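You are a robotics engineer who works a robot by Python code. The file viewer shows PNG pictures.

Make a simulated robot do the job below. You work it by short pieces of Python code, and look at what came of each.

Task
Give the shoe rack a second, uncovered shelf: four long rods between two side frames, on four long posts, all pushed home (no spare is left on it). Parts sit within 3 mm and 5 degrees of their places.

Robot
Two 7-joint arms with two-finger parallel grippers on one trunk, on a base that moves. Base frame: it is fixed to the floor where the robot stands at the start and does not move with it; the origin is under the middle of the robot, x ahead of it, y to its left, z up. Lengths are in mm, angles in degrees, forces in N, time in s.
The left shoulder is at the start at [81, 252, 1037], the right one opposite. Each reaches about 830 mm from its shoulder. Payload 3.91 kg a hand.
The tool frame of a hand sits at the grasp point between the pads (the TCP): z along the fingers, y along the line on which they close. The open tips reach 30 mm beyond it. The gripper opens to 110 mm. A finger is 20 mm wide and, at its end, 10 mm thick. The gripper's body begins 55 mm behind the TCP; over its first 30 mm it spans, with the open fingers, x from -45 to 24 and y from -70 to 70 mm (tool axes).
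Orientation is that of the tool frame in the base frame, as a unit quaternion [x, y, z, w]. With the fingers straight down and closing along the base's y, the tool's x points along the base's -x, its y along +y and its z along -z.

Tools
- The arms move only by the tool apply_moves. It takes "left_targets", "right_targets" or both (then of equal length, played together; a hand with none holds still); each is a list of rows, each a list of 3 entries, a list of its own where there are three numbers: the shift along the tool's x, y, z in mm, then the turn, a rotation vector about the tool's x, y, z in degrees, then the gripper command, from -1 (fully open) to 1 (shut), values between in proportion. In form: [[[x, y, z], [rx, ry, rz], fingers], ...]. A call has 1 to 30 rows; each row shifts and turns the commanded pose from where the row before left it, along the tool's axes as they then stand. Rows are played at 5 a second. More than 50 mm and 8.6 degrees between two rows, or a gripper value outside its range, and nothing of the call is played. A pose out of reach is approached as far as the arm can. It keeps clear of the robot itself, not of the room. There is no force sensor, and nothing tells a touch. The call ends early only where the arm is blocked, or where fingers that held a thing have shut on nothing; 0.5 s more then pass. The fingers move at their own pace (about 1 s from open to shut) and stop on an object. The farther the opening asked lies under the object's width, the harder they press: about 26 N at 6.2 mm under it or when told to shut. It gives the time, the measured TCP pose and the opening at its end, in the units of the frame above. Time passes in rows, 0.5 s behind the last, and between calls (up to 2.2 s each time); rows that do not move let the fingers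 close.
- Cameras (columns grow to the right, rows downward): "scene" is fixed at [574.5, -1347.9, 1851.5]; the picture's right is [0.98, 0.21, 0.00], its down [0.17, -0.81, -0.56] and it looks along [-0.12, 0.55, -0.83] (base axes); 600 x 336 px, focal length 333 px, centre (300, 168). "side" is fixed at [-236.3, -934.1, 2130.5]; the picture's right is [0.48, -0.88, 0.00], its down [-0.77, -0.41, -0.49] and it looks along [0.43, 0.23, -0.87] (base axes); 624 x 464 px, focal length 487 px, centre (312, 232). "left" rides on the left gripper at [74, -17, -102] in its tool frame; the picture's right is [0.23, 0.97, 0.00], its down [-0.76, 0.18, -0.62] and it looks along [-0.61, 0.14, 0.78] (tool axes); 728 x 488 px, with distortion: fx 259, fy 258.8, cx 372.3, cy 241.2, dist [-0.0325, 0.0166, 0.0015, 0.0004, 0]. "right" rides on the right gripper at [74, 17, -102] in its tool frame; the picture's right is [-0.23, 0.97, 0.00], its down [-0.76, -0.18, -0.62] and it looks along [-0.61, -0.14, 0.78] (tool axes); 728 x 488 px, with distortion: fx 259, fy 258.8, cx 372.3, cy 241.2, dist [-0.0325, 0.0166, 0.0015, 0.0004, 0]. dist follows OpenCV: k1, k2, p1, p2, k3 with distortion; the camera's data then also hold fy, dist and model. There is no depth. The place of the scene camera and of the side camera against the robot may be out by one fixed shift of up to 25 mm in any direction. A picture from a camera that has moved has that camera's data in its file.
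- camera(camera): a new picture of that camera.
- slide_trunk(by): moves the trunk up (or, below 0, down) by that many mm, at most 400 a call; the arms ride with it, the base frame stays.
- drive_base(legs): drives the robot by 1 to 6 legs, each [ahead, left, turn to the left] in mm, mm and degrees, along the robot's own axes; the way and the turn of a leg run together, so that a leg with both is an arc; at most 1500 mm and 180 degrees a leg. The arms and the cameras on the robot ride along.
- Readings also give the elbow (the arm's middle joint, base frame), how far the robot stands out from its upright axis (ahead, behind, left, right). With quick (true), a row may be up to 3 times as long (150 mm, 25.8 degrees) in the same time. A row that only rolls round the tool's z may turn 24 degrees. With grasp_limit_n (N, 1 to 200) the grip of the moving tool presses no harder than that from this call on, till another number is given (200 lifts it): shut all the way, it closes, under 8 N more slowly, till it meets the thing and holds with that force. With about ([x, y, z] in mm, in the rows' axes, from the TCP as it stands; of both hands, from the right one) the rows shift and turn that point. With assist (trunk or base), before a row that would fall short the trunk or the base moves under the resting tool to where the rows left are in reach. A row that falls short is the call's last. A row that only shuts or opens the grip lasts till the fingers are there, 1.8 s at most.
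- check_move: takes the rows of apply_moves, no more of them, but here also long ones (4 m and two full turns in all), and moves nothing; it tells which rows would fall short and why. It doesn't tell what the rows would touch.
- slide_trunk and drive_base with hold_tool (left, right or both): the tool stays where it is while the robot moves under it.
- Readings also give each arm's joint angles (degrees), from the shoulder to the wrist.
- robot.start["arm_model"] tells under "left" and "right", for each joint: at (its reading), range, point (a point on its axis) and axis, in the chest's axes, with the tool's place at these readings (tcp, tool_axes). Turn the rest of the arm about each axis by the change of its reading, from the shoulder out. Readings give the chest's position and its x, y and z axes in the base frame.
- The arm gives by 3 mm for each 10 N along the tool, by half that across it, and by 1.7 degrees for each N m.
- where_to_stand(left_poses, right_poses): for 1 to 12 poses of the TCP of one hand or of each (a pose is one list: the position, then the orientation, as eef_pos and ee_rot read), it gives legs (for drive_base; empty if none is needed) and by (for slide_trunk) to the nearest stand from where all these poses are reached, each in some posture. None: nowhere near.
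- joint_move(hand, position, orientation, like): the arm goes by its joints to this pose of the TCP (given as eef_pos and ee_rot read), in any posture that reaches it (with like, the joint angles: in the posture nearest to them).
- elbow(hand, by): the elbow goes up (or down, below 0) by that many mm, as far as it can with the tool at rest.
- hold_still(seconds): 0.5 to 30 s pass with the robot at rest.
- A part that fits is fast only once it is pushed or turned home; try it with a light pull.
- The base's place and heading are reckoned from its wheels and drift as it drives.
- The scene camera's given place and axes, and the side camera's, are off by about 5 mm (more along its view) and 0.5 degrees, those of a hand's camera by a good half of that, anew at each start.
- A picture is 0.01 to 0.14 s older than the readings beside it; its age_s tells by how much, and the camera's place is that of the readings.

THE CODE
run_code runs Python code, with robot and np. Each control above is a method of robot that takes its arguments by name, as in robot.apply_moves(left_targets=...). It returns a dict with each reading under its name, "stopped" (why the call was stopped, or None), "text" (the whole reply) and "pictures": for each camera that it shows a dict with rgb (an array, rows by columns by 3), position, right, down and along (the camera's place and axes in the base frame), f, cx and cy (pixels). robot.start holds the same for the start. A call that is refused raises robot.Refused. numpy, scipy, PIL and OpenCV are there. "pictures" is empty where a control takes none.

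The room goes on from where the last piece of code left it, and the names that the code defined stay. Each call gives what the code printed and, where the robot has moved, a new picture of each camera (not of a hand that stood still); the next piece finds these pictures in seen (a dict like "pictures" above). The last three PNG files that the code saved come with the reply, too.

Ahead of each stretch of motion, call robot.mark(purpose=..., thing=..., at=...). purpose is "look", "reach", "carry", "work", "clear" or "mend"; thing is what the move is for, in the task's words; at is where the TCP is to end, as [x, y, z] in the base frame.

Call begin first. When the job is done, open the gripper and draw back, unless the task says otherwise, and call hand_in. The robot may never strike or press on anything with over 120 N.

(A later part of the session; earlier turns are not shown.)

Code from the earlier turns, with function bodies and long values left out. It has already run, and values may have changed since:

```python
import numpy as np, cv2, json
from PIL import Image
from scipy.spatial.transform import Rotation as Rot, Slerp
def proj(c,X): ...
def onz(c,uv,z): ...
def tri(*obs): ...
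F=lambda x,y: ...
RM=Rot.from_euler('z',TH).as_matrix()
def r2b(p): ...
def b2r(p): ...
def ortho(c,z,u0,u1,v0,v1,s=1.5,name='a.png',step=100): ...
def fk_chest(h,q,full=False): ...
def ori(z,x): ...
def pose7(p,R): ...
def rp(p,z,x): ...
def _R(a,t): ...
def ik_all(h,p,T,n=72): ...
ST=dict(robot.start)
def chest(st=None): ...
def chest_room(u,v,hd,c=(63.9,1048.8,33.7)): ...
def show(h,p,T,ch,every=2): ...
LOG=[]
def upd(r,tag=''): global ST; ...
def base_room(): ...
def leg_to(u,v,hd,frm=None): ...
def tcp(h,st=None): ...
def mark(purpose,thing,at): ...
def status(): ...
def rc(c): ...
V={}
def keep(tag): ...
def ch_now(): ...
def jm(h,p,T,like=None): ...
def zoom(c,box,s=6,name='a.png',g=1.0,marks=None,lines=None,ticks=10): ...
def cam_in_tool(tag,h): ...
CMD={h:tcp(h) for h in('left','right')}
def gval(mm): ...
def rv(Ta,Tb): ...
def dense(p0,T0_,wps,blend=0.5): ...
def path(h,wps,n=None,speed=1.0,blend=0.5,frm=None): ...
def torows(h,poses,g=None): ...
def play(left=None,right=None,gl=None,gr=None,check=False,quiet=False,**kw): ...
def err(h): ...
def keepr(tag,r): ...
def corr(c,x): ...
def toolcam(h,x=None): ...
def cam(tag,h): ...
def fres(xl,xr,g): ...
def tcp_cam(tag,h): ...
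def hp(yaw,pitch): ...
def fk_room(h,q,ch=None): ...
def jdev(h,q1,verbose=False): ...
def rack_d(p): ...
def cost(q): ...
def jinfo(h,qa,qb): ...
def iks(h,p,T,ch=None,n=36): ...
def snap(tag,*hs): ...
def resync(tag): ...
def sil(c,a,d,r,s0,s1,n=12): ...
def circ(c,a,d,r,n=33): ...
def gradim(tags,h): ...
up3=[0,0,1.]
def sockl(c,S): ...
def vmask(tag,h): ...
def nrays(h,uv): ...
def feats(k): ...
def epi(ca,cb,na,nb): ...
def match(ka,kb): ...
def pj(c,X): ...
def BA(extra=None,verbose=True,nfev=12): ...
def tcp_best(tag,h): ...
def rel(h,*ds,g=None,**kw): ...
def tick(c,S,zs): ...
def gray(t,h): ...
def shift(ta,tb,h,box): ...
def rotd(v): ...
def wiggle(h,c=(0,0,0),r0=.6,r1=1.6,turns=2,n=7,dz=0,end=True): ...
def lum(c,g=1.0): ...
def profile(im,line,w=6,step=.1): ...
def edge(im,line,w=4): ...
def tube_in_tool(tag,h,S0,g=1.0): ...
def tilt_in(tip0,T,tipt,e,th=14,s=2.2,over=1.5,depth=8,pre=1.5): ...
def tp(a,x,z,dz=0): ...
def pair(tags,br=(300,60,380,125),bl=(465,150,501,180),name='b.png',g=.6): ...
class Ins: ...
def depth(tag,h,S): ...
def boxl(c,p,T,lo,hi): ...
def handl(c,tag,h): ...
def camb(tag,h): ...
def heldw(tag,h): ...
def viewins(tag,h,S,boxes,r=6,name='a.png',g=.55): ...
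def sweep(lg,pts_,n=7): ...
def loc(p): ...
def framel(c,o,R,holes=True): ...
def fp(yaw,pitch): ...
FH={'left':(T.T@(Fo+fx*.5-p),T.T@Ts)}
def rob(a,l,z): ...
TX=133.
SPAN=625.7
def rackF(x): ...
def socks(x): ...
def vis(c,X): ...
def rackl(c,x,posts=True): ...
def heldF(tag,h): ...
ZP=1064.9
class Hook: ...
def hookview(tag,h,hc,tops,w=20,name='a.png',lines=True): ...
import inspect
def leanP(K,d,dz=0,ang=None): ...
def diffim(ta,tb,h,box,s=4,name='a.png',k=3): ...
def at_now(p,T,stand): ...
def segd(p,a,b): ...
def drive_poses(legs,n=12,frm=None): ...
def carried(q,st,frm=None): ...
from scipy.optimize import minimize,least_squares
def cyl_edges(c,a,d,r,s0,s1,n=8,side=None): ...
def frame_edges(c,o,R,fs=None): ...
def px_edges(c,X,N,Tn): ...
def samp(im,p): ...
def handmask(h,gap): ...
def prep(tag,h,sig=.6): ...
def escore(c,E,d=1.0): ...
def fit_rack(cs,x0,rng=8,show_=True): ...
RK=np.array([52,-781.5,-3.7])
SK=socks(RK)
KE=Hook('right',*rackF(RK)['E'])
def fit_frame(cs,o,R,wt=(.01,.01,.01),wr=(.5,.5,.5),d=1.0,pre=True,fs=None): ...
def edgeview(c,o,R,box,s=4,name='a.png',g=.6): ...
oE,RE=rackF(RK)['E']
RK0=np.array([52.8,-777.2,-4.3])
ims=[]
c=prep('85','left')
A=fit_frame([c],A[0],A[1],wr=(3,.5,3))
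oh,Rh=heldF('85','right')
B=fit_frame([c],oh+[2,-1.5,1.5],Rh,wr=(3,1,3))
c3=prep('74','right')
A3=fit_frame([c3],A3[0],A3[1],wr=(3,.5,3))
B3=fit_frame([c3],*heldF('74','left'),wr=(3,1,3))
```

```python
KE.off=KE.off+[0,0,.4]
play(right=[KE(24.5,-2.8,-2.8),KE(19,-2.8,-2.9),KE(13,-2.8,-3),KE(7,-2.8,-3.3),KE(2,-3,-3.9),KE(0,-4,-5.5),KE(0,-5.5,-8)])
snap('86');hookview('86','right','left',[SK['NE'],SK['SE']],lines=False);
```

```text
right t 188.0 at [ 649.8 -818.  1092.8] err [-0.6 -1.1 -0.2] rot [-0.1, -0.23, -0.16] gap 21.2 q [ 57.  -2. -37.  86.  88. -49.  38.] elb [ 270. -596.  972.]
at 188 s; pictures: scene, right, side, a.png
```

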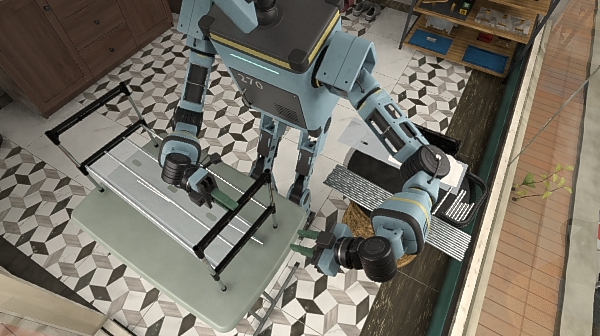

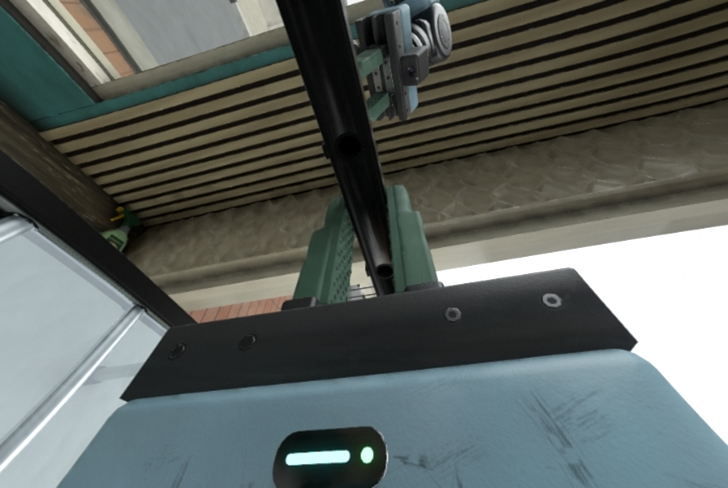

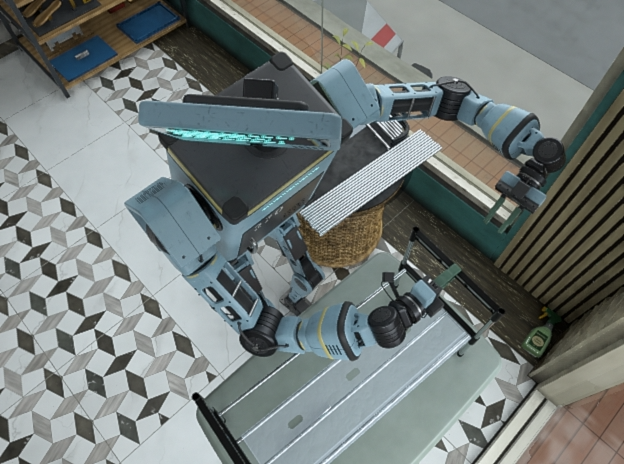

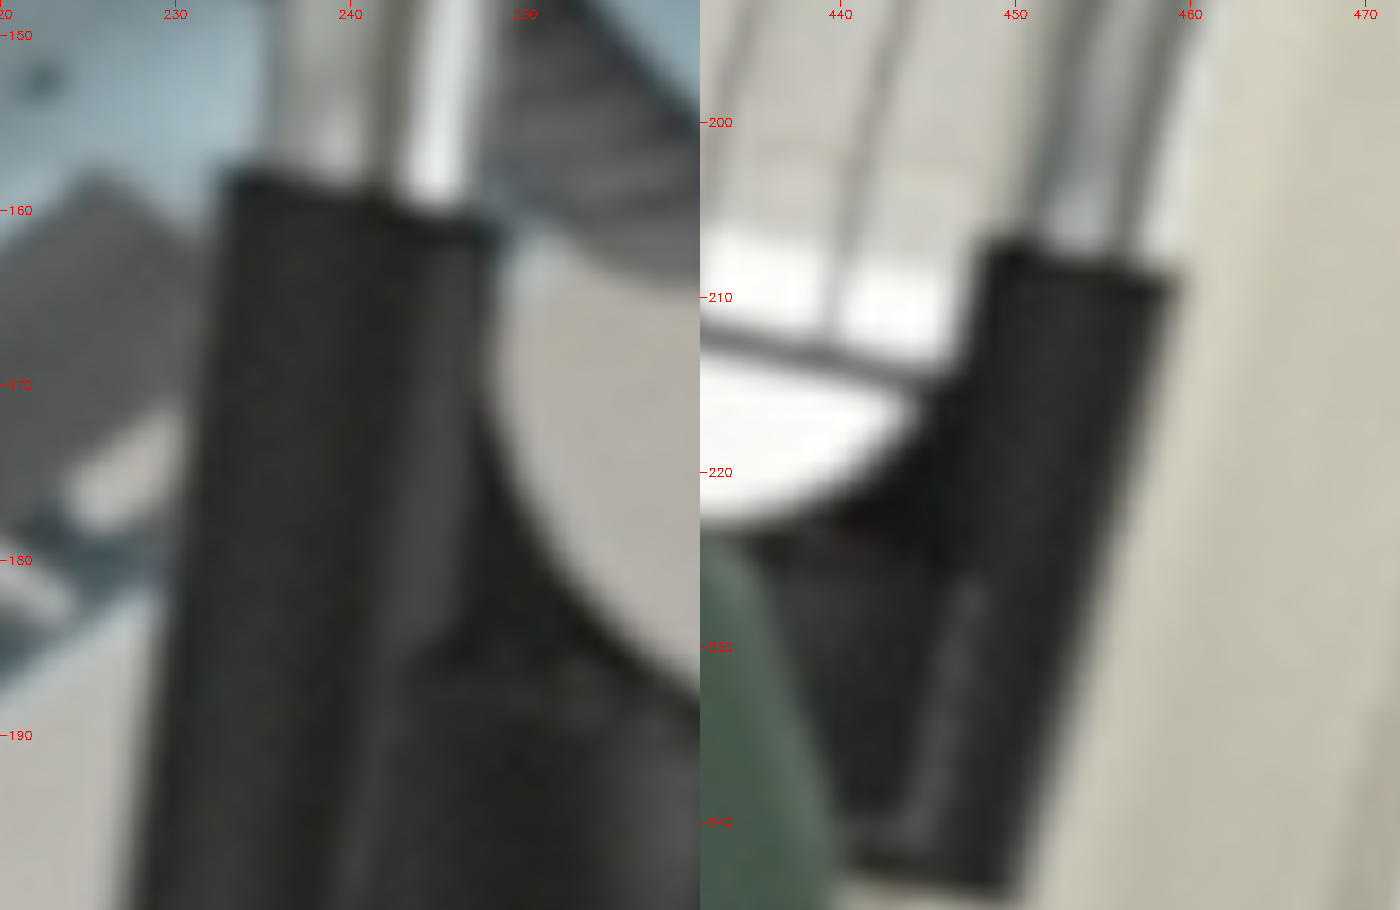

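```python
play(right=[KE(0,-6.5,-12),KE(0,-7,-17),KE(0,-7,-22),KE(0,-7,-26),KE(0,-7,-29),KE(0,-7,-31)])
snap('87');c=prep('87','left')
A=fit_frame([c],A[0],A[1],wr=(3,.5,3));oh,Rh=heldF('87','right');B=fit_frame([c],oh+[2,-1.5,1.5],Rh,wr=(3,1,3));print('east rel',A[1].T@(B[0]-A[0]),rv(A[1],B[1]))
c3=prep('81','right');A3=fit_frame([c3],A3[0],A3[1],wr=(3,.5,3));B3=fit_frame([c3],A3[0]+[0,0,171],A3[1],wr=(3,1,3));print('west rel',A3[1].T@(B3[0]-A3[0]),rv(A3[1],B3[1]))
Image.fromarray(np.vstack([edgeview(c,A[0],A[1],(200,0,510,120),4,None),edgeview(c,B[0],B[1],(200,130,510,250),4,None)])).save('a.png')
```

```text
right t 189.4 at [ 651.9 -817.2 1074.8] err [ 0.  -0.2  4.8] rot [-0.03, -0.97, -0.2] gap 21.2 q [ 55.  -2. -37.  84.  89. -48.  33.] elb [ 272. -591.  965.]
east rel [ -0.4 170.   -0.4] [-0.9 -0.5 -0.1]
west rel [  0.  170.4   1. ] [0.1 0.4 0.2]
at 189 s; pictures: scene, right, side, a.png
```

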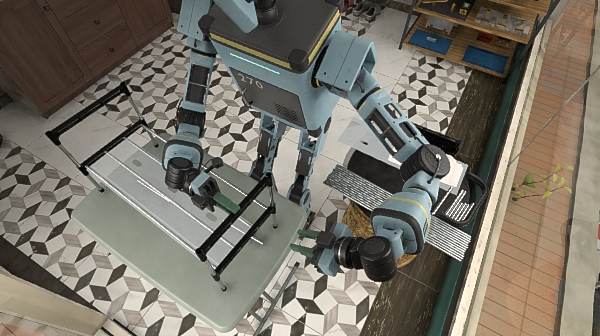

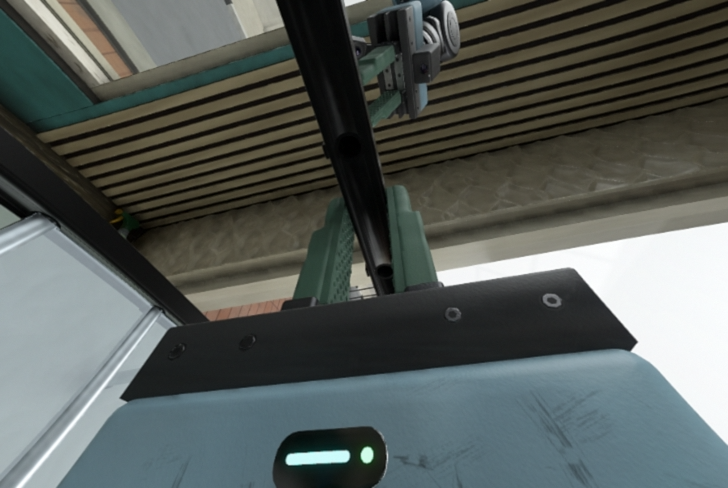

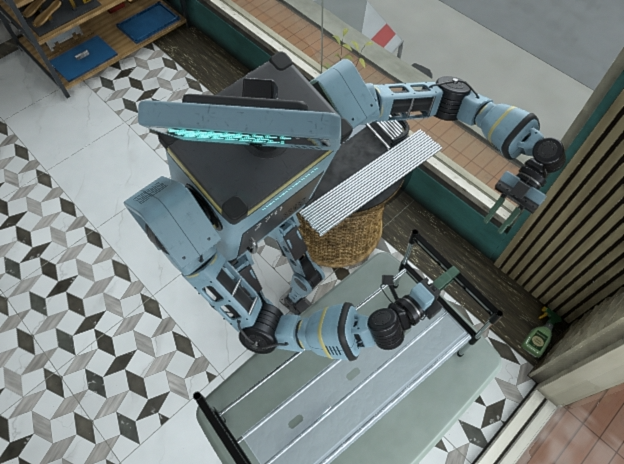

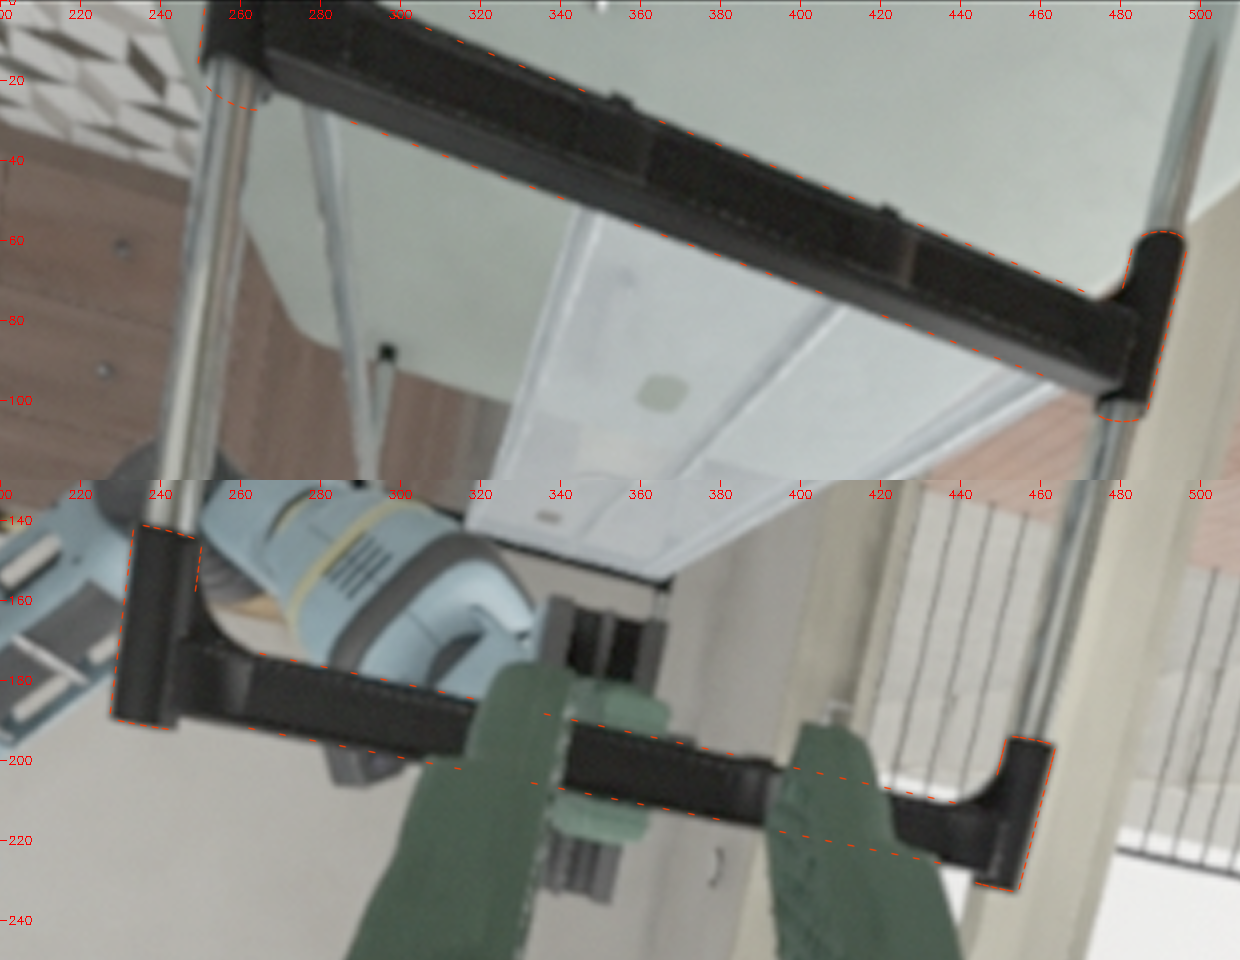

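```python
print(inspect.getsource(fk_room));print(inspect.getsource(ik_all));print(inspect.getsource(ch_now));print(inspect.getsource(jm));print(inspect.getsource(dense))
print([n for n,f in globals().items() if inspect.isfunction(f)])
am=robot.start['arm_model']['right'];print(am)
c=V['82']['scene'];s=V['82']['side']
zoom(c,(180,120,400,300),6,'a.png',.8,ticks=20);zoom(V['81']['left'] if 0 else seen['side'],(180,180,520,464),4,'b.png',.8,ticks=20);
```

```text
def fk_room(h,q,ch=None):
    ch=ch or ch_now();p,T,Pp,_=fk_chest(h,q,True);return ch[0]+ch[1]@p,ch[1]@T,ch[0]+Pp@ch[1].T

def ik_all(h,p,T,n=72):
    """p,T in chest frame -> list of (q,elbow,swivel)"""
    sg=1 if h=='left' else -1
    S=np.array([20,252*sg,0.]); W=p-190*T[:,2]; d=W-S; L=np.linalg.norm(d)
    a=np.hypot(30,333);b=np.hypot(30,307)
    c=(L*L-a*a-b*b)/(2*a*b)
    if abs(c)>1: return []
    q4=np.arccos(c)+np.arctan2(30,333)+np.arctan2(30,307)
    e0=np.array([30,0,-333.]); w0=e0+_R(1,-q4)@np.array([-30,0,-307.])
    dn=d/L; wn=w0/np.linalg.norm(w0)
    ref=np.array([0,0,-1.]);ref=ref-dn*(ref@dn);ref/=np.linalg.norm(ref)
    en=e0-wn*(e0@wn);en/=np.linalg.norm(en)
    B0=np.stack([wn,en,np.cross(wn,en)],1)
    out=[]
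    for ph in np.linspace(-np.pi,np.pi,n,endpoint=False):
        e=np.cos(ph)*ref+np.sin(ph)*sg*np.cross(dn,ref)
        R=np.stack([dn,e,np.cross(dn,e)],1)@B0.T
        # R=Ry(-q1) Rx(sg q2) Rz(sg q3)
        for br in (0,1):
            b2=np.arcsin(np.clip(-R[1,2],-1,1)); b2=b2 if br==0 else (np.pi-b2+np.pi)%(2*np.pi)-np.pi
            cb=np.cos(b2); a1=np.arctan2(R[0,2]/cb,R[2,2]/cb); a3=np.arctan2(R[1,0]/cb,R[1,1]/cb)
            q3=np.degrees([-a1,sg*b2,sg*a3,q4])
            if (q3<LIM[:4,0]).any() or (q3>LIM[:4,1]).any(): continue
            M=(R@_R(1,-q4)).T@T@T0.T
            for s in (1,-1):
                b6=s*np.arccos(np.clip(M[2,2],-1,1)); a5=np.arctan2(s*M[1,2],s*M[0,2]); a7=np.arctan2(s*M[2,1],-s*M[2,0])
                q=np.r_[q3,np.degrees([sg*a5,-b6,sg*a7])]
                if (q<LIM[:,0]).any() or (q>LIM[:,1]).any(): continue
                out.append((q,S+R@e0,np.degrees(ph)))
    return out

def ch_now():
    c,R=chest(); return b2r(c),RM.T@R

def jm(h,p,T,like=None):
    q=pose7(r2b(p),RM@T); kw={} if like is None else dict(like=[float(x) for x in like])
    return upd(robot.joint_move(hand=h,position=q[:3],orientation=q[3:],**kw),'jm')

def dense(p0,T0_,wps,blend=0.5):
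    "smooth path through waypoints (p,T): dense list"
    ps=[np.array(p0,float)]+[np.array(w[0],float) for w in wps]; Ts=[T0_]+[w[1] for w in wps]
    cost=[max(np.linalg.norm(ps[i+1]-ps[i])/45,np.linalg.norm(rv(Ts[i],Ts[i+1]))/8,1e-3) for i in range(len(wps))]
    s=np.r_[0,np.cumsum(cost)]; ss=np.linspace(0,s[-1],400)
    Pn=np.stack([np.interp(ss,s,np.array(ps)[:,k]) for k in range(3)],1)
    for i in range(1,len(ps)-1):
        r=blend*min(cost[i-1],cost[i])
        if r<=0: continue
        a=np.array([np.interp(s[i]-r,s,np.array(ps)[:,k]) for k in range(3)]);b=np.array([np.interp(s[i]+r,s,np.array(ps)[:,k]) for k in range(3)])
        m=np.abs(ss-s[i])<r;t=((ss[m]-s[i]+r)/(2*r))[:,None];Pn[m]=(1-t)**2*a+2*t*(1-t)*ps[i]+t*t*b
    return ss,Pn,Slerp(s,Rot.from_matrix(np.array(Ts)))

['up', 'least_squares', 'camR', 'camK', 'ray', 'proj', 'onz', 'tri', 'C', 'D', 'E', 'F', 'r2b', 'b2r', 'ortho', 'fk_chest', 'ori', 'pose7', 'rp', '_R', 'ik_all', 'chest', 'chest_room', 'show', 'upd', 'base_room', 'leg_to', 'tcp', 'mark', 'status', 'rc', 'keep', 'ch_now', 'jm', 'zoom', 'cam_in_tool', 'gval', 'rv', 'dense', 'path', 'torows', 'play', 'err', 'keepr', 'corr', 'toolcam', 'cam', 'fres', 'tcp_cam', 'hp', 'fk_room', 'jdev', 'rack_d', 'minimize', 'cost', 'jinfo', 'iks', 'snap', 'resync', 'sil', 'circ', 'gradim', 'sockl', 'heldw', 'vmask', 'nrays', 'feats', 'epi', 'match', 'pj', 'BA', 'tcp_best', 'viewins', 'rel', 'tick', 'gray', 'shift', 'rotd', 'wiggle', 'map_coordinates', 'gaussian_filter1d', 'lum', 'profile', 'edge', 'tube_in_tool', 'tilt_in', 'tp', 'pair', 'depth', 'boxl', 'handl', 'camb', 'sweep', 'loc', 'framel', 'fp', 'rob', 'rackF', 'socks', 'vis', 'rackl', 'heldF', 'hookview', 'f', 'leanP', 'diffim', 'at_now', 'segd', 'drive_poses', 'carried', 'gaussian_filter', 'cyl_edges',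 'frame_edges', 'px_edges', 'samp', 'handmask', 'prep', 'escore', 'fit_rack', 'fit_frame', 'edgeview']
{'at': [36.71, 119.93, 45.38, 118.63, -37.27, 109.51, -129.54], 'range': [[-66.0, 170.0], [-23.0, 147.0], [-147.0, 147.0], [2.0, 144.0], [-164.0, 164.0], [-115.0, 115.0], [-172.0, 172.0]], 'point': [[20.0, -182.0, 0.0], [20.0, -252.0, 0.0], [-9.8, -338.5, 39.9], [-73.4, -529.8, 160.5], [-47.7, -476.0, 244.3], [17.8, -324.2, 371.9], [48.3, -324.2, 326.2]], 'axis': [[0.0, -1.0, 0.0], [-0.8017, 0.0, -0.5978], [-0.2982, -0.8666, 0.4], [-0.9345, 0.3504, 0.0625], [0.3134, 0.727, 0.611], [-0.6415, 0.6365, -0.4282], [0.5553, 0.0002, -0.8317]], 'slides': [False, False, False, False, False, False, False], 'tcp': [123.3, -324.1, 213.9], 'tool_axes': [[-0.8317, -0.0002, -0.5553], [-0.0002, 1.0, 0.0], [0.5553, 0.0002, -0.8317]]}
at 189 s; pictures: a.png, b.png
```

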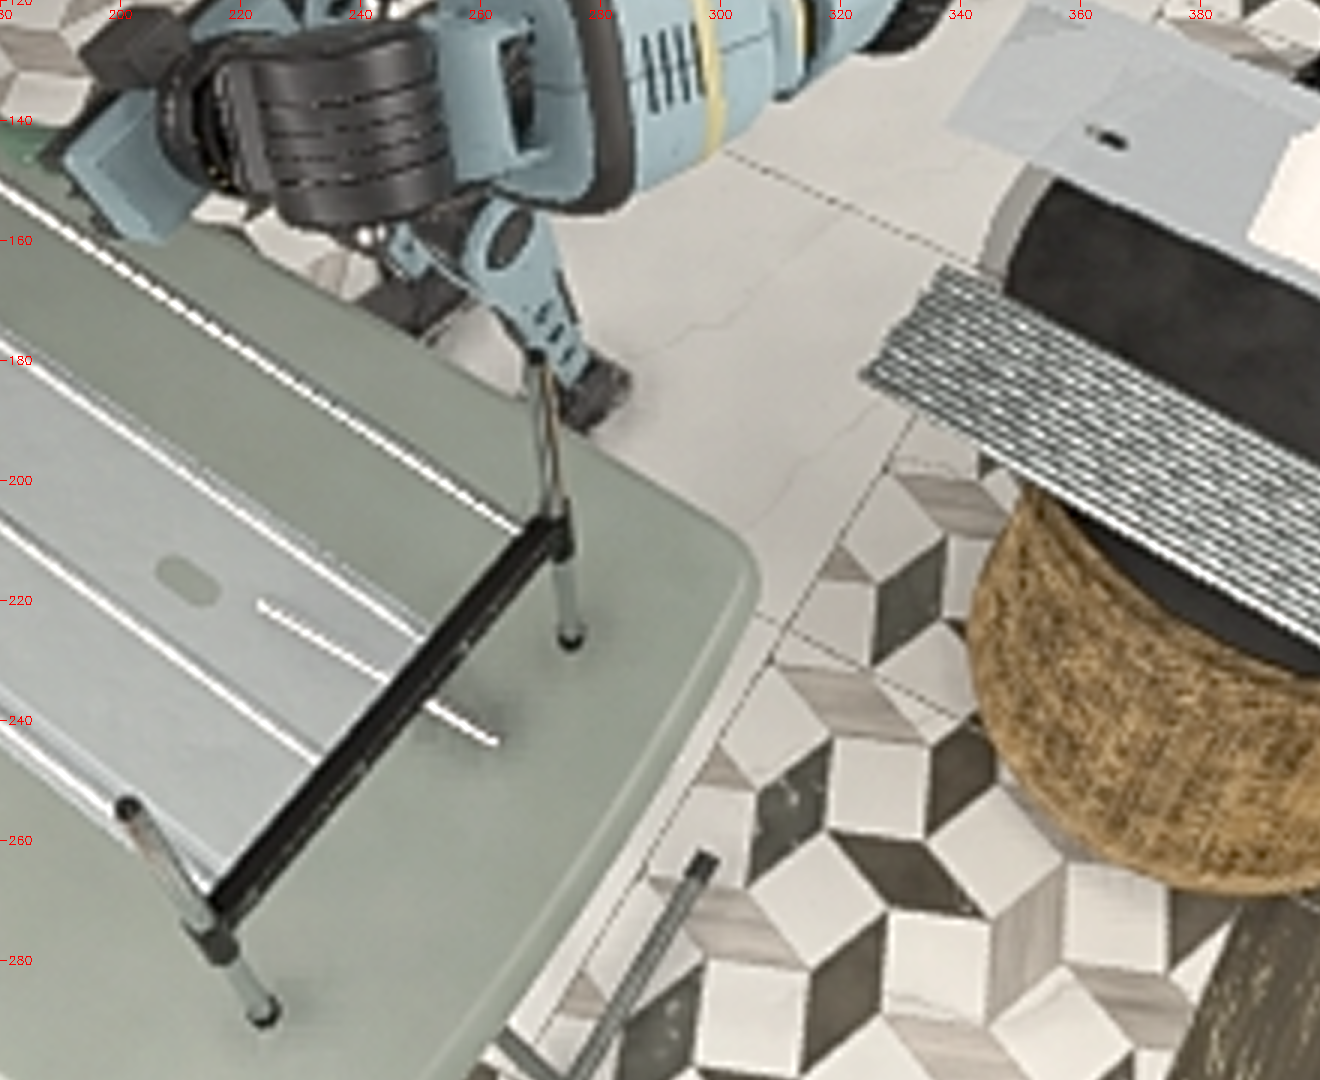

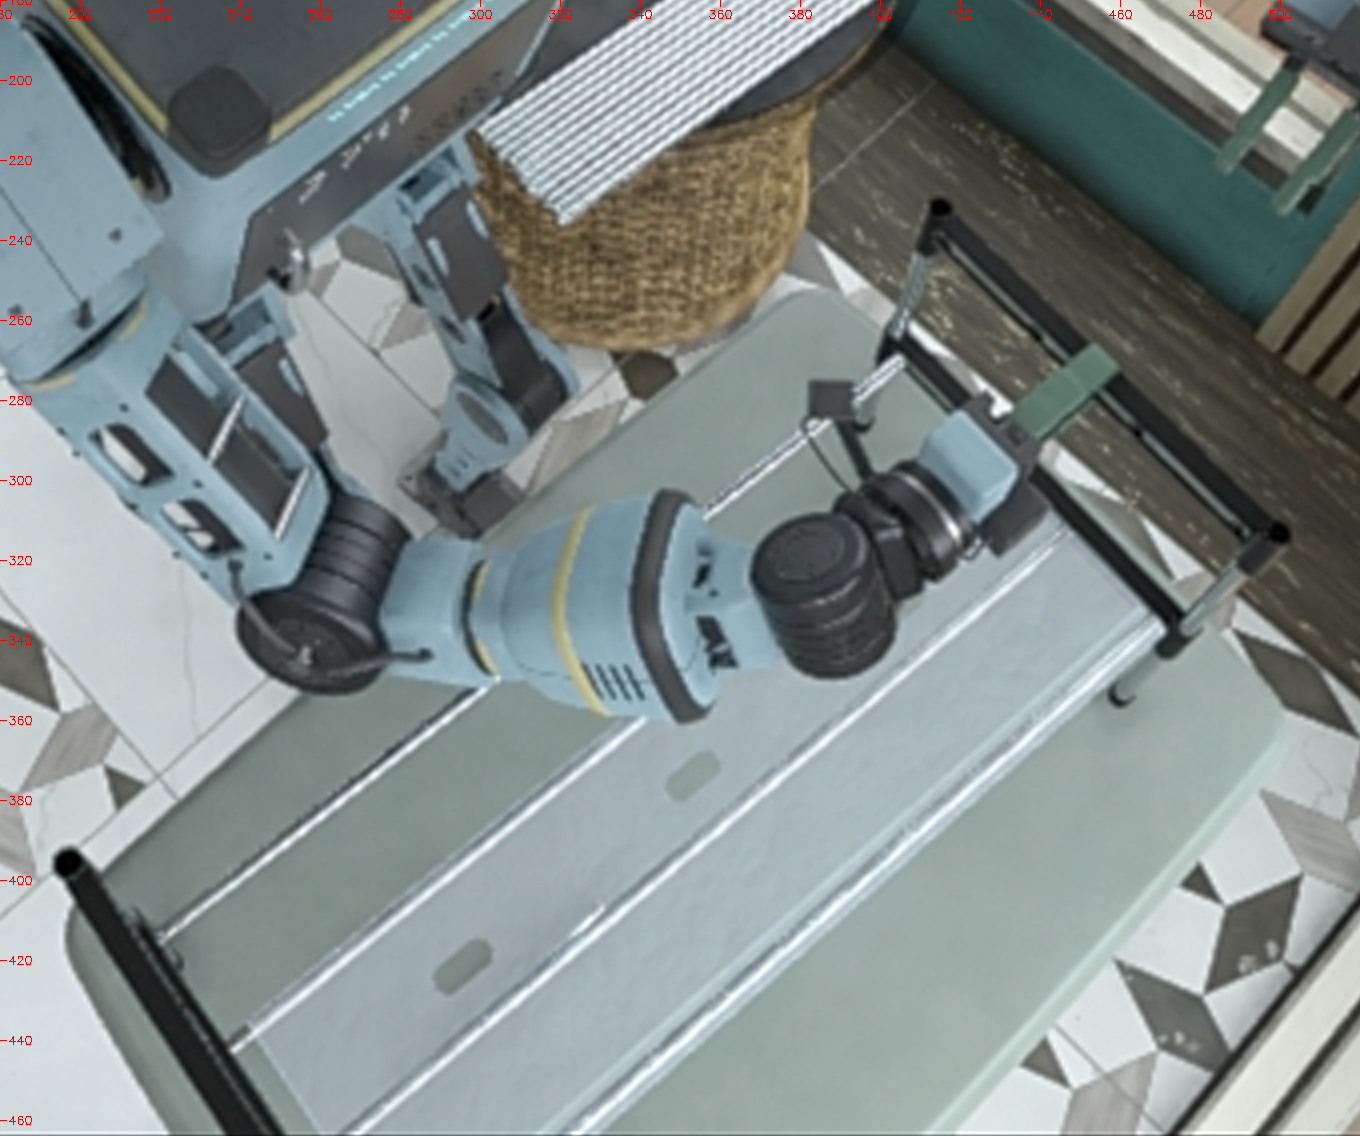

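```python
cS=V['82']['scene'];cD=V['82']['side']
def oz(c,p,z): return np.round(onz(c,p,z))
print('table scene',[oz(cS,p,745) for p in((220,159),(250,177),(280,194),(300,207),(306.5,217),(303,226),(280,266))])
print('table side',[oz(cD,p,745) for p in((206,398),(255,353),(305,311),(345,279),(378,254),(390,254))])
print('NE foot scene',oz(cS,(275,226.5),752),'side',oz(cD,(396.5,285),752),'model',SK['NE'])
print('rod S end scene',oz(cS,(324,182.2),585),'N',oz(cS,(337.5,164.5),585),'side',oz(cD,(320.5,235.5),585),oz(cD,(300,213.5),585))
# forearm size
e=b2r(ST['right_elbow']);w=tcp('right')[0]-190*tcp('right')[1][:,2]
for f in(0,.3,.6,1): q=e+f*(w-e);print(f,pj(cD,q),'mm/px',((q-cD['position'])@cD['along'])/487)
print(ch_now()[0],[fk_room(h,ST[h+'_joint angles'])[2][1] for h in('left','right')])
for k in('1','13','87'): print(V[k]['st']['chest position'],V[k]['st']['robot x, y, heading'],V[k]['st']['trunk travel left (down, up)'])
```

```text
table scene [array([ 334., -543.,  745.]), array([ 491., -539.,  745.]), array([ 634., -531.,  745.]), array([ 729., -533.,  745.]), array([ 772., -552.,  745.]), array([ 782., -589.,  745.]), array([ 803., -752.,  745.])]
table side [array([  88., -567.,  745.]), array([ 264., -548.,  745.]), array([ 454., -536.,  745.]), array([ 615., -530.,  745.]), array([ 754., -529.,  745.]), array([ 784., -552.,  745.])]
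NE foot scene [ 703. -651.  752.] side [ 724. -645.  752.] model [ 685.  -689.2  918.5]
rod S end scene [ 696. -301.  585.] N [ 694. -183.  585.] side [ 709. -295.  585.] [ 707. -175.  585.]
0 [[343.8 298.6]] mm/px 2.4409694455852153
0.3 [[362.  299.9]] mm/px 2.368757159807885
0.6 [[381.2 301.2]] mm/px 2.2965448740305545
1 [[408.9 303.1]] mm/px 2.2002618263274476
[ 488.3 -342.  1221. ] [array([ 740.6, -355. , 1215.1]), array([ 236.8, -367.1, 1215. ])]
[349.8, -298.3, 1047.1] [292.9, -274.7, -24.5] [-298.0, 216.0]
[164.2, -298.1, 1218.5] [172.3, -277.6, -115.5] [-468.0, 46.0]
[311.4, -508.3, 1221.0] [314.7, -494.6, -112.0] [-470.0, 45.0]
at 189 s; pictures: none, as the robot has not moved
```

```python
snap('88','left','right','scene','side')
RK=np.array([52.6,-782.5,-3.45]);SK=socks(RK);ZH=1075.3
def rackl2(c,RK):
    F_=rackF(RK);out=[]
    for e in'WE':
        for dz in(0,170.3): out+=framel(c,F_[e][0]+[0,0,dz],F_[e][1],holes=False)
    for S in socks(RK).values(): out.append(circ(c,[S[0],S[1],750.5],up3,7))
    return out
zoom(V['88']['scene'],(30,70,330,310),4,'a.png',.8,lines=rackl2(V['88']['scene'],RK),ticks=20);zoom(V['88']['side'],(180,200,520,464),4,'b.png',.8,lines=rackl2(V['88']['side'],RK),ticks=20);
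```

```text
at 189 s; pictures: a.png, b.png
```

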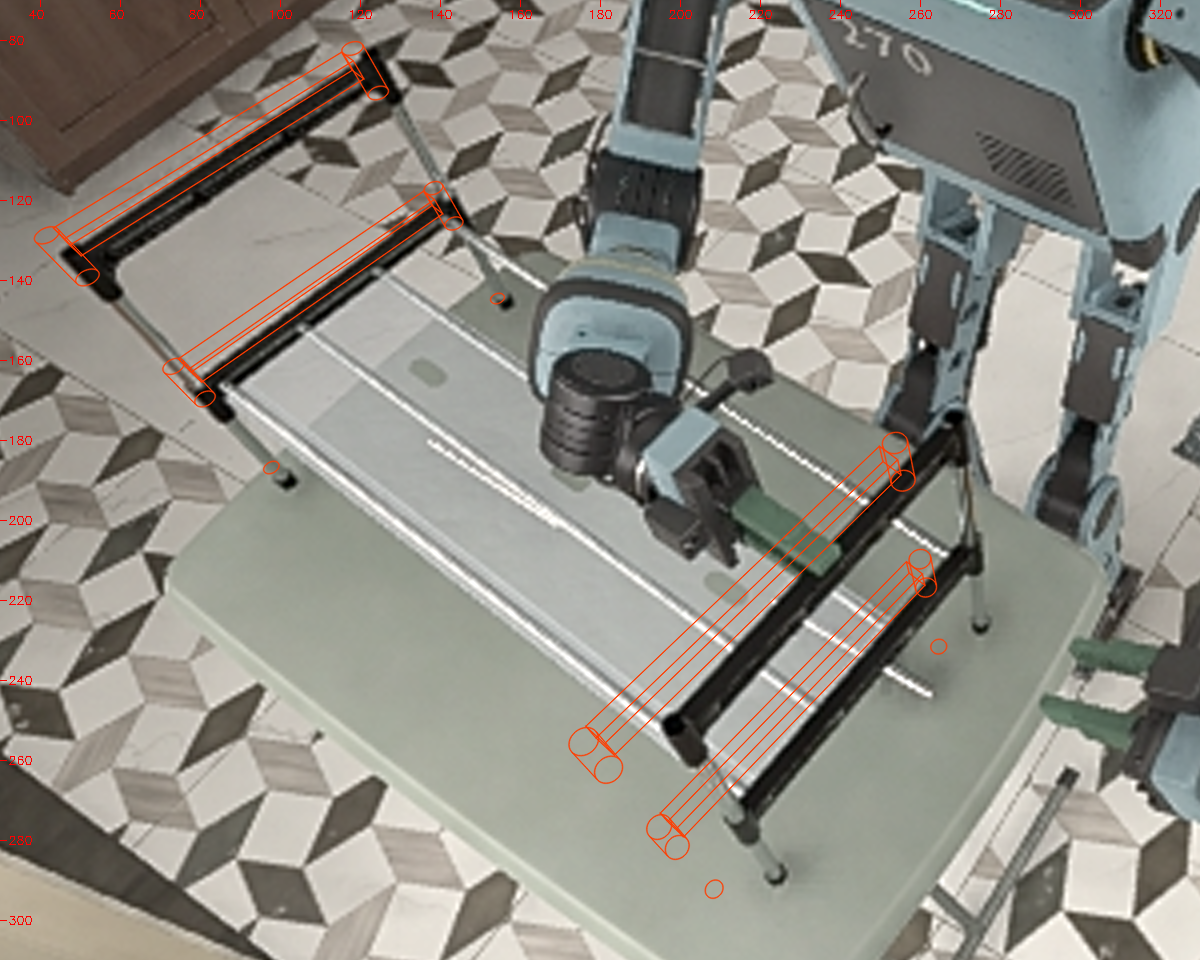

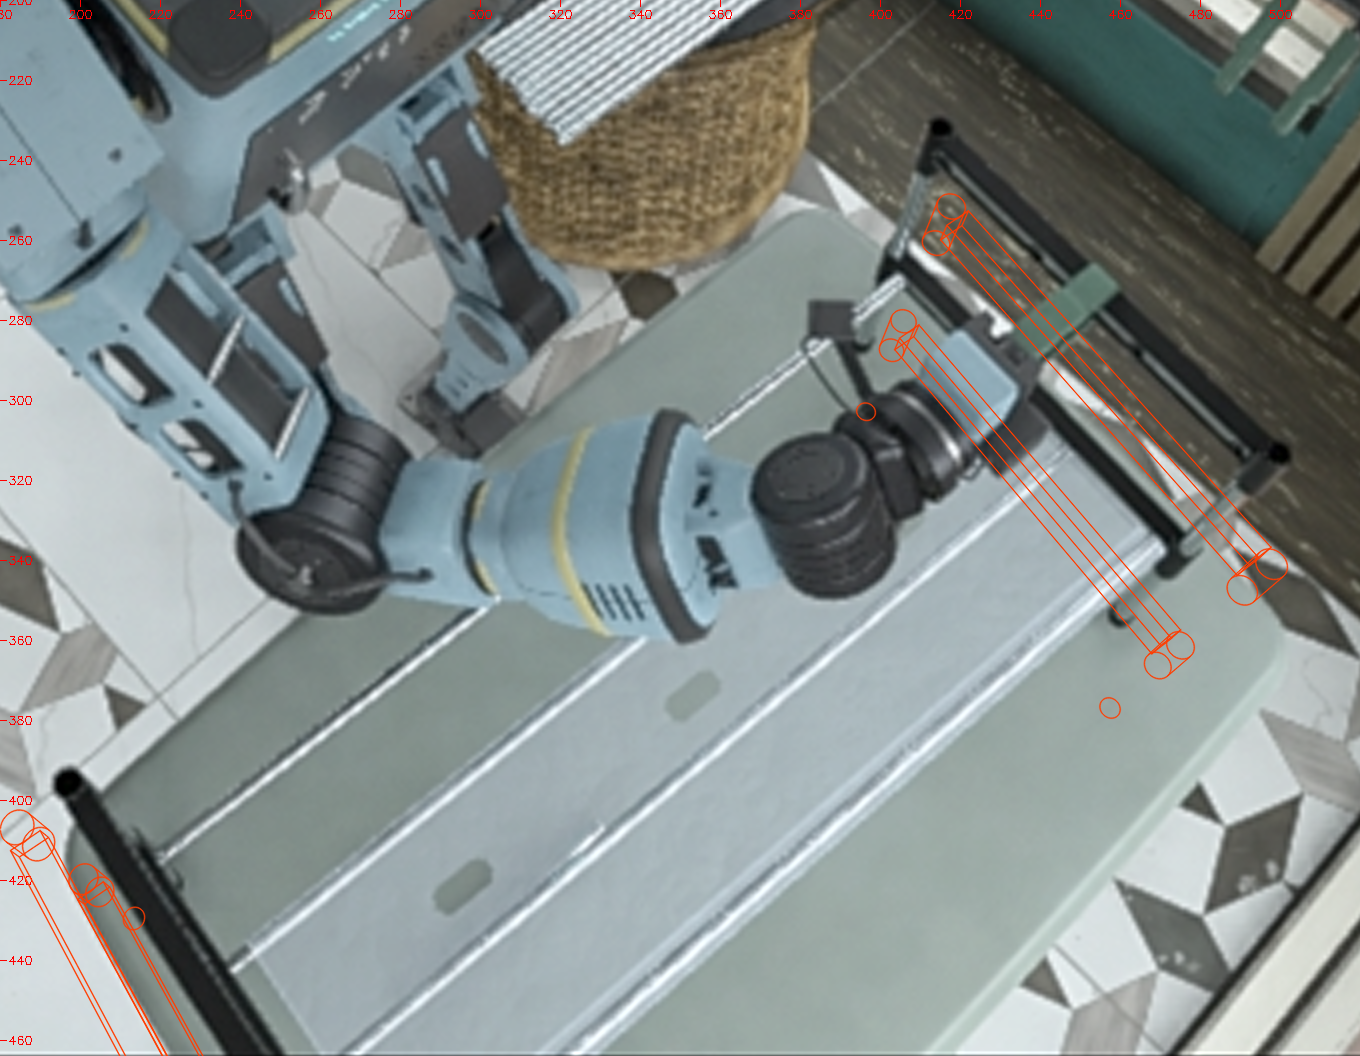

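```python
def k2r(q,RK_=None):
    x=RK if RK_ is None else RK_;return np.array(q,float)@_R(2,np.radians(x[2])).T+[x[0],x[1],0]
def r2k(q,RK_=None):
    x=RK if RK_ is None else RK_;return (np.array(q,float)-[x[0],x[1],0])@_R(2,np.radians(x[2]))
def movecam(c,x):
    c=dict(c);Rr=rotd([x[4],x[5],0])@_R(2,np.radians(x[3]));m=np.array([400,-700,850.]);c['position']=Rr@(c['position']-m)+m+x[:3]
    for k in('right','down','along'): c[k]=Rr@c[k]
    return c
KP={'NW':(0,133),'SW':(0,-133),'NE':(SPAN,133),'SE':(SPAN,-133)}
obs={'scene':[('NW',1089,(121.3,84)),('SW',1089,(47.5,134.5)),('NE',1089,(268.3,174.3)),('SE',1089,(199,251.7)),('NW',753,(156.3,145.3)),('SW',753,(101.8,190)),('NE',753,(275,226.8)),('SE',753,(224.3,288.8))],
'side':[('NW',1089,(197.2,395.5)),('NE',1089,(415,231.8)),('SE',1089,(499.5,313.3)),('NE',753,(396.3,285.3)),('SE',753,(460.2,354.3)),('NW',753,(223.5,420))]}
KC={}
for n,ob in obs.items():
    X=np.array([[*KP[k],z] for k,z,_ in ob]);U=np.array([p for _,_,p in ob])
    r=least_squares(lambda x:np.r_[(proj(movecam(V['88'][n],x),X)-U).ravel(),x[4:]],np.array([-70,770,0,0,0,0.]));KC[n]=movecam(V['88'][n],r.x);print(n,np.round(r.x,1),np.round(r.fun,1))
cS,cD=KC['scene'],KC['side']
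print('table scene',[oz(cS,p,745) for p in((220,159),(250,177),(280,194),(300,207),(306.5,217),(303,226),(280,266))])
print('table side',[oz(cD,p,745) for p in((206,398),(255,353),(305,311),(345,279),(378,254),(390,254))])
print('rod S end scene',oz(cS,(324,182.2),585),'N',oz(cS,(337.5,164.5),585),'side',oz(cD,(320.5,235.5),585),oz(cD,(300,213.5),585))
print('rod S far end',oz(cS,(461.5,260),585),oz(cD,(441,147.5),585),'foot bar',oz(cS,(297,262),10),'cover corner',oz(cS,(337,140),585),oz(cD,(262,203),585))
print('base in rack frame',r2k([*base_room()[:2],0]),base_room()[2]-RK[2])
zoom(V['88']['scene'],(300,100,560,336),4,'a.png',.8,ticks=20);zoom(V['88']['side'],(290,40,624,330),3,'b.png',.8,ticks=20);
```

```text
scene [-77.3 782.9   0.4  -0.1   0.1  -0.4] [-0.2 -0.1 -0.1 -0.8  0.   0.7 -0.2 -0.1  0.   0.5  0.3  0.7  0.1 -0.7  0.1 -0.2  0.1 -0.4]
side [-94.1 779.4  -0.5  -0.    0.1   0.4] [-0.3 -0.   0.9  0.  -0.4 -0.1 -0.2  0.4 -0.  -0.5  0.1  0.2  0.1  0.4]
table scene [array([257., 241., 745.]), array([414., 245., 745.]), array([557., 252., 745.]), array([652., 251., 745.]), array([695., 231., 745.]), array([705., 194., 745.]), array([725.,  30., 745.])]
table side [array([ -7., 213., 745.]), array([170., 232., 745.]), array([359., 243., 745.]), array([520., 249., 745.]), array([658., 250., 745.]), array([688., 227., 745.])]
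rod S end scene [621. 484. 585.] N [619. 601. 585.] side [613. 484. 585.] [611. 604. 585.]
rod S far end [1251.  495.  585.] [1245.  499.  585.] foot bar [621. 273.  10.] cover corner [540. 725. 585.] [527. 730. 585.]
base in rack frame [405.1 479.7   0. ] -85.05
at 189 s; pictures: a.png, b.png
```

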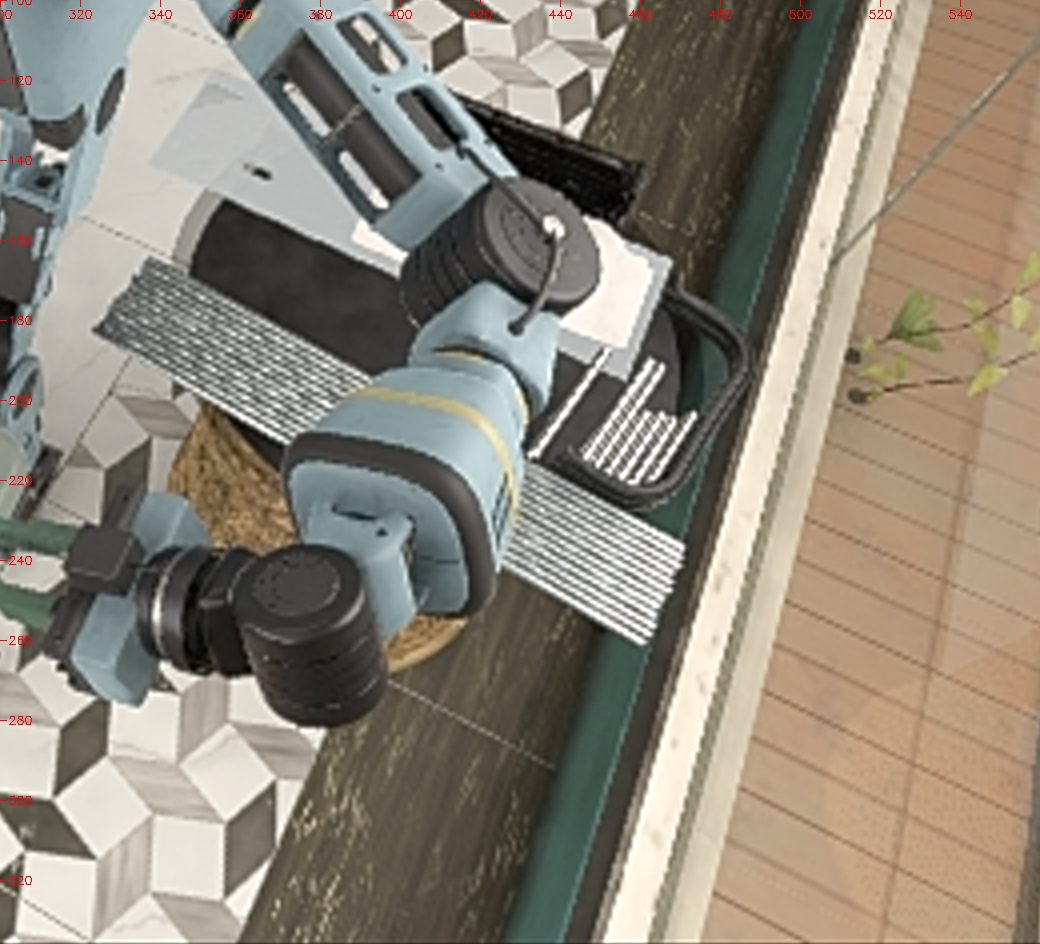

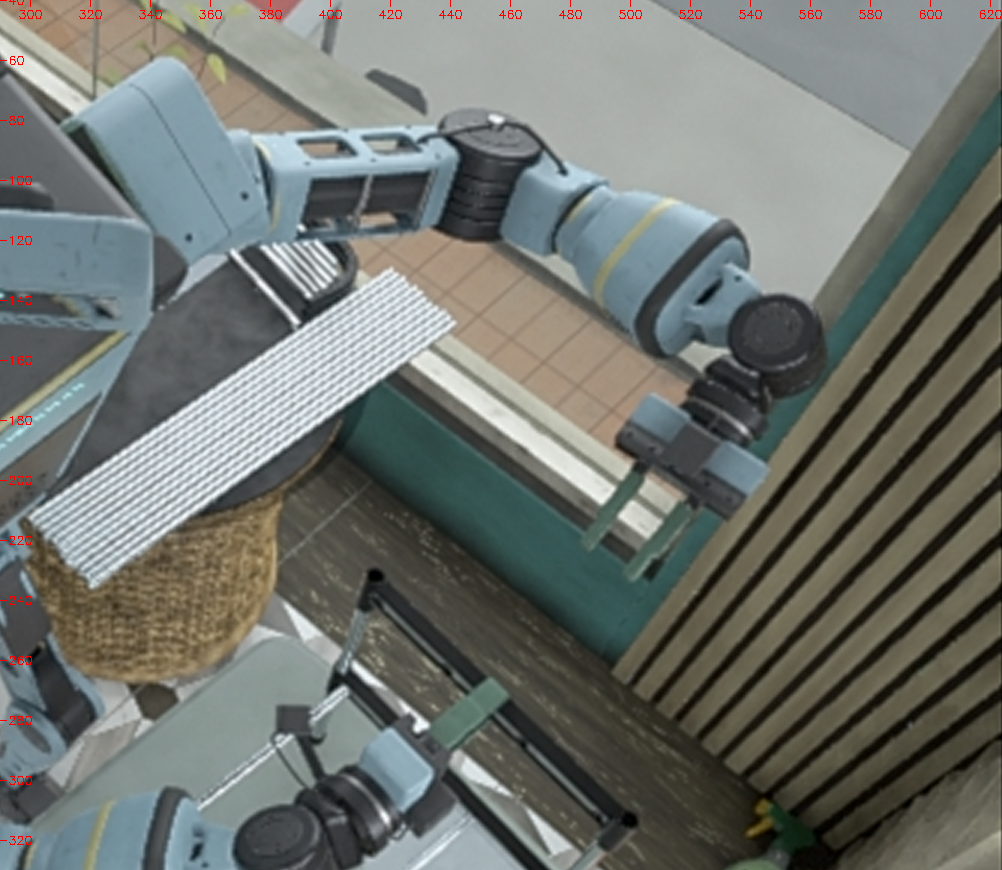

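```python
print(RM)
print('wall floor',oz(cS,(410,285),0),oz(cD,(403,190),0),oz(cD,(495,262),0),'sill top',tri([(cS,(470,262)),(cS,(470,262))]) if 0 else '')
```

```text
[[ 0.9  0.4  0. ]
 [-0.4  0.9 -0. ]
 [-0.   0.   1. ]]
wall floor [1196.  529.    0.] [1329.  677.    0.] [1389.   95.    0.] sill top
at 189 s; pictures: none, as the robot has not moved
```

```python
def jac(h,q):
    p,T,Pp,Ax=fk_chest(h,q,True);return p,T,np.vstack([np.cross(Ax,p-Pp).T/1000,Ax.T])
def simq(h,q,poses,ch,W=np.ones(7),sub=2):
    q=np.array(q,float);out=[]
    for p1,T1 in poses:
        pt=ch[1].T@(p1-ch[0]);Tt=ch[1].T@T1
        for k in range(sub+2):
            p,T,J=jac(h,q);e_=np.r_[(pt-p)/1000,Rot.from_matrix(Tt@T.T).as_rotvec()]/max(sub-k,1)
            Jw=J*W;q=q+np.degrees(W*(Jw.T@np.linalg.solve(Jw@Jw.T+1e-6*np.eye(6),e_)))
        out.append(q.copy())
    return np.array(out)
def ch_of(st):
    return b2r(st['chest position']),RM.T@ortho(np.array(st['chest axes']).T)
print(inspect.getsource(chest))
for h,a,b,wp in(('right','85','86',[]),('left','74','75',[]),('right','83','84',[]),('left','80','81',[]),('right','81','82',[(np.array([-90,-700,1195.]),fp(-15,28))]),('left','81','82',[(np.array([330,-760,1160.]),hp(180,25))])):
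    ps=path(h,wp+[V[b]['cmd'][h]],n=20,frm=tcp(h,V[a]['st']))
    print(h,np.round(V[a]['st'][h+'_joint angles']),'->',np.round(V[b]['st'][h+'_joint angles']),'sim',np.round(simq(h,V[a]['st'][h+'_joint angles'],ps,ch_of(V[a]['st']))[-1]))
```

```text
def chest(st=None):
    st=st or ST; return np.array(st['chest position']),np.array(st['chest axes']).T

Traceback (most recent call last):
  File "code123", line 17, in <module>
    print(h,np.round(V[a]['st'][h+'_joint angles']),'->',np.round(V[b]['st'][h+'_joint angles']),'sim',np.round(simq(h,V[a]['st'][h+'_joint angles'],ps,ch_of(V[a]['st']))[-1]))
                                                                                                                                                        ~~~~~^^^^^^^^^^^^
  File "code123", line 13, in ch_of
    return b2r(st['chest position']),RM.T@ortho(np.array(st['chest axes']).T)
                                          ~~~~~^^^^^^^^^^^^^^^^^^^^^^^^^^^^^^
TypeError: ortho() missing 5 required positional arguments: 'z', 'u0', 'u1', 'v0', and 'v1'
at 189 s; pictures: none, as the robot has not moved
```

```python
def ch_of(st):
    return b2r(st['chest position']),RM.T@Rot.from_matrix(np.array(st['chest axes']).T).as_matrix()
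def swivel(h,q):
    sg=1 if h=='left' else -1;p,T,Pp,Ax=fk_chest(h,q,True);S=np.array([20,252*sg,0.]);dn=p-190*T[:,2]-S;dn/=np.linalg.norm(dn)
    ref=np.array([0,0,-1.]);ref=ref-dn*(ref@dn);ref/=np.linalg.norm(ref);e=Pp[3]-S;return np.degrees(np.arctan2(e@(sg*np.cross(dn,ref)),e@ref))
for h,a,b,wp in(('right','85','86',[]),('left','74','75',[]),('right','83','84',[]),('left','80','81',[]),('right','81','82',[(np.array([-90,-700,1195.]),fp(-15,28))]),('left','81','82',[(np.array([330,-760,1160.]),hp(180,25))])):
    ps=path(h,wp+[V[b]['cmd'][h]],n=20,frm=tcp(h,V[a]['st']));qa,qb=V[a]['st'][h+'_joint angles'],V[b]['st'][h+'_joint angles'];qs=simq(h,qa,ps,ch_of(V[a]['st']))[-1]
    print(h,np.round(qa),'->',np.round(qb),'sim',np.round(qs),'swivel',[round(swivel(h,q)) for q in(qa,qb,qs)])
print([(t,round(swivel('left',s['left_joint angles'])),round(swivel('right',s['right_joint angles']))) for t,s,_ in LOG])
```

```text
right [ 75.  -1. -48.  84.  71. -64.  66.] -> [ 57.  -2. -37.  86.  88. -49.  38.] sim [ 57.  -1. -38.  86.  88. -48.  38.] swivel [47, 30, 30]
left [  86.   14.  -55.   73.   99.  -61. -133.] -> [  67.   11.  -38.   73.  114.  -55. -157.] sim [  68.   11.  -39.   72.  114.  -55. -157.] swivel [59, 39, 40]
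right [ 83.   3. -42.  87.  76. -71.  72.] -> [ 76.  -2. -48.  82.  71. -64.  66.] sim [ 77.  -2. -48.  82.  72. -64.  66.] swivel [47, 47, 47]
left [  68.   11.  -41.   72.  112.  -55. -156.] -> [  73.   26.  -41.   82.  111.  -64. -145.] sim [  73.   26.  -41.   81.  111.  -63. -145.] swivel [41, 47, 48]
right [  65.   36.  -12.   81.  101. -101.  -57.] -> [ 83.   3. -42.  87.  76. -71.  72.] sim [ 84.   3. -43.  87.  76. -71.  72.] swivel [26, 47, 48]
left [  73.   26.  -41.   82.  111.  -64. -145.] -> [ 75.  71. -41.  91. 134. -81. -63.] sim [ 75.  70. -40.  92. 133. -81. -62.] swivel [47, 60, 60]
[('drive1', 131, 19), ('jm', 73, 18), ('mv', 79, 19), ('mv', 77, 19), ('mv', 76, 19), ('mv', 59, 19), ('', 59, 19), ('jm', 59, 67), ('mv', 59, 77), ('mv', 59, 77), ('mv', 59, 76), ('mv', 59, 57), ('', 55, 54), ('', 55, 54), ('mv', 58, 44), ('mv', 58, 19), ('mv', 58, 19), ('mv', 58, 18), ('mv', 58, 17), ('mv', 58, 16), ('mv', 58, 16), ('mv', 58, 17), ('mv', 58, 15), ('mv', 58, 16), ('mv', 58, 19), ('mv', 58, 21), ('mv', 58, 17), ('mv', 58, 18), ('mv', 58, 18), ('mv', 58, 17), ('mv', 58, 16), ('mv', 58, 15), ('mv', 58, 18), ('mv', 58, 18), ('mv', 58, 17), ('mv', 58, 15), ('mv', 58, 15), ('mv', 58, 15), ('mv', 58, 15), ('mv', 58, 15), ('mv', 58, 15), ('mv', 58, 15), ('mv', 38, 41), ('mv', 42, 41), ('mv', 39, 41), ('mv', 40, 41), ('mv', 40, 41), ('mv', 40, 41), ('mv', 77, 41), ('', 77, 41), ('mv', 89, 41), ('mv', 91, 41), ('mv', 91, 41), ('mv', 85, 41), ('mv', 64, 41), ('mv', 49, 41), ('mv', 47, 41), ('mv', 47, 41), ('mv', 99, 41), ('', 99, 41), ('mv', 139, 41), ('mv', 138, 40), ('mv', 138, 41), ('mv', 54, 41), ('mv', 28, 40), ('mv', 25, 41), ('mv', 25, 41), ('mv', 23, 41), ('mv', 23, 41), ('mv', 53, 41), ('', 53, 41), ('mv', 22, 61), ('mv', 50, 61), ('', 57, 59), ('mv', 57, 59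), ('mv', 57, 59), ('mv', 72, 53), ('mv', 72, 53), ('mv', 73, 53), ('mv', 73, 3), ('', 65, 22), ('', 65, 22), ('mv', 56, 26), ('mv', 59, 26), ('mv', 59, 26), ('mv', 39, 26), ('mv', 39, 26), ('mv', 39, 26), ('mv', 39, 26), ('mv', 41, 26), ('mv', 41, 26), ('mv', 47, 26), ('mv', 60, 47), ('', 60, 47), ('mv', 62, 47), ('mv', 62, 47), ('mv', 62, 30), ('mv', 62, 28)]
at 189 s; pictures: none, as the robot has not moved
```

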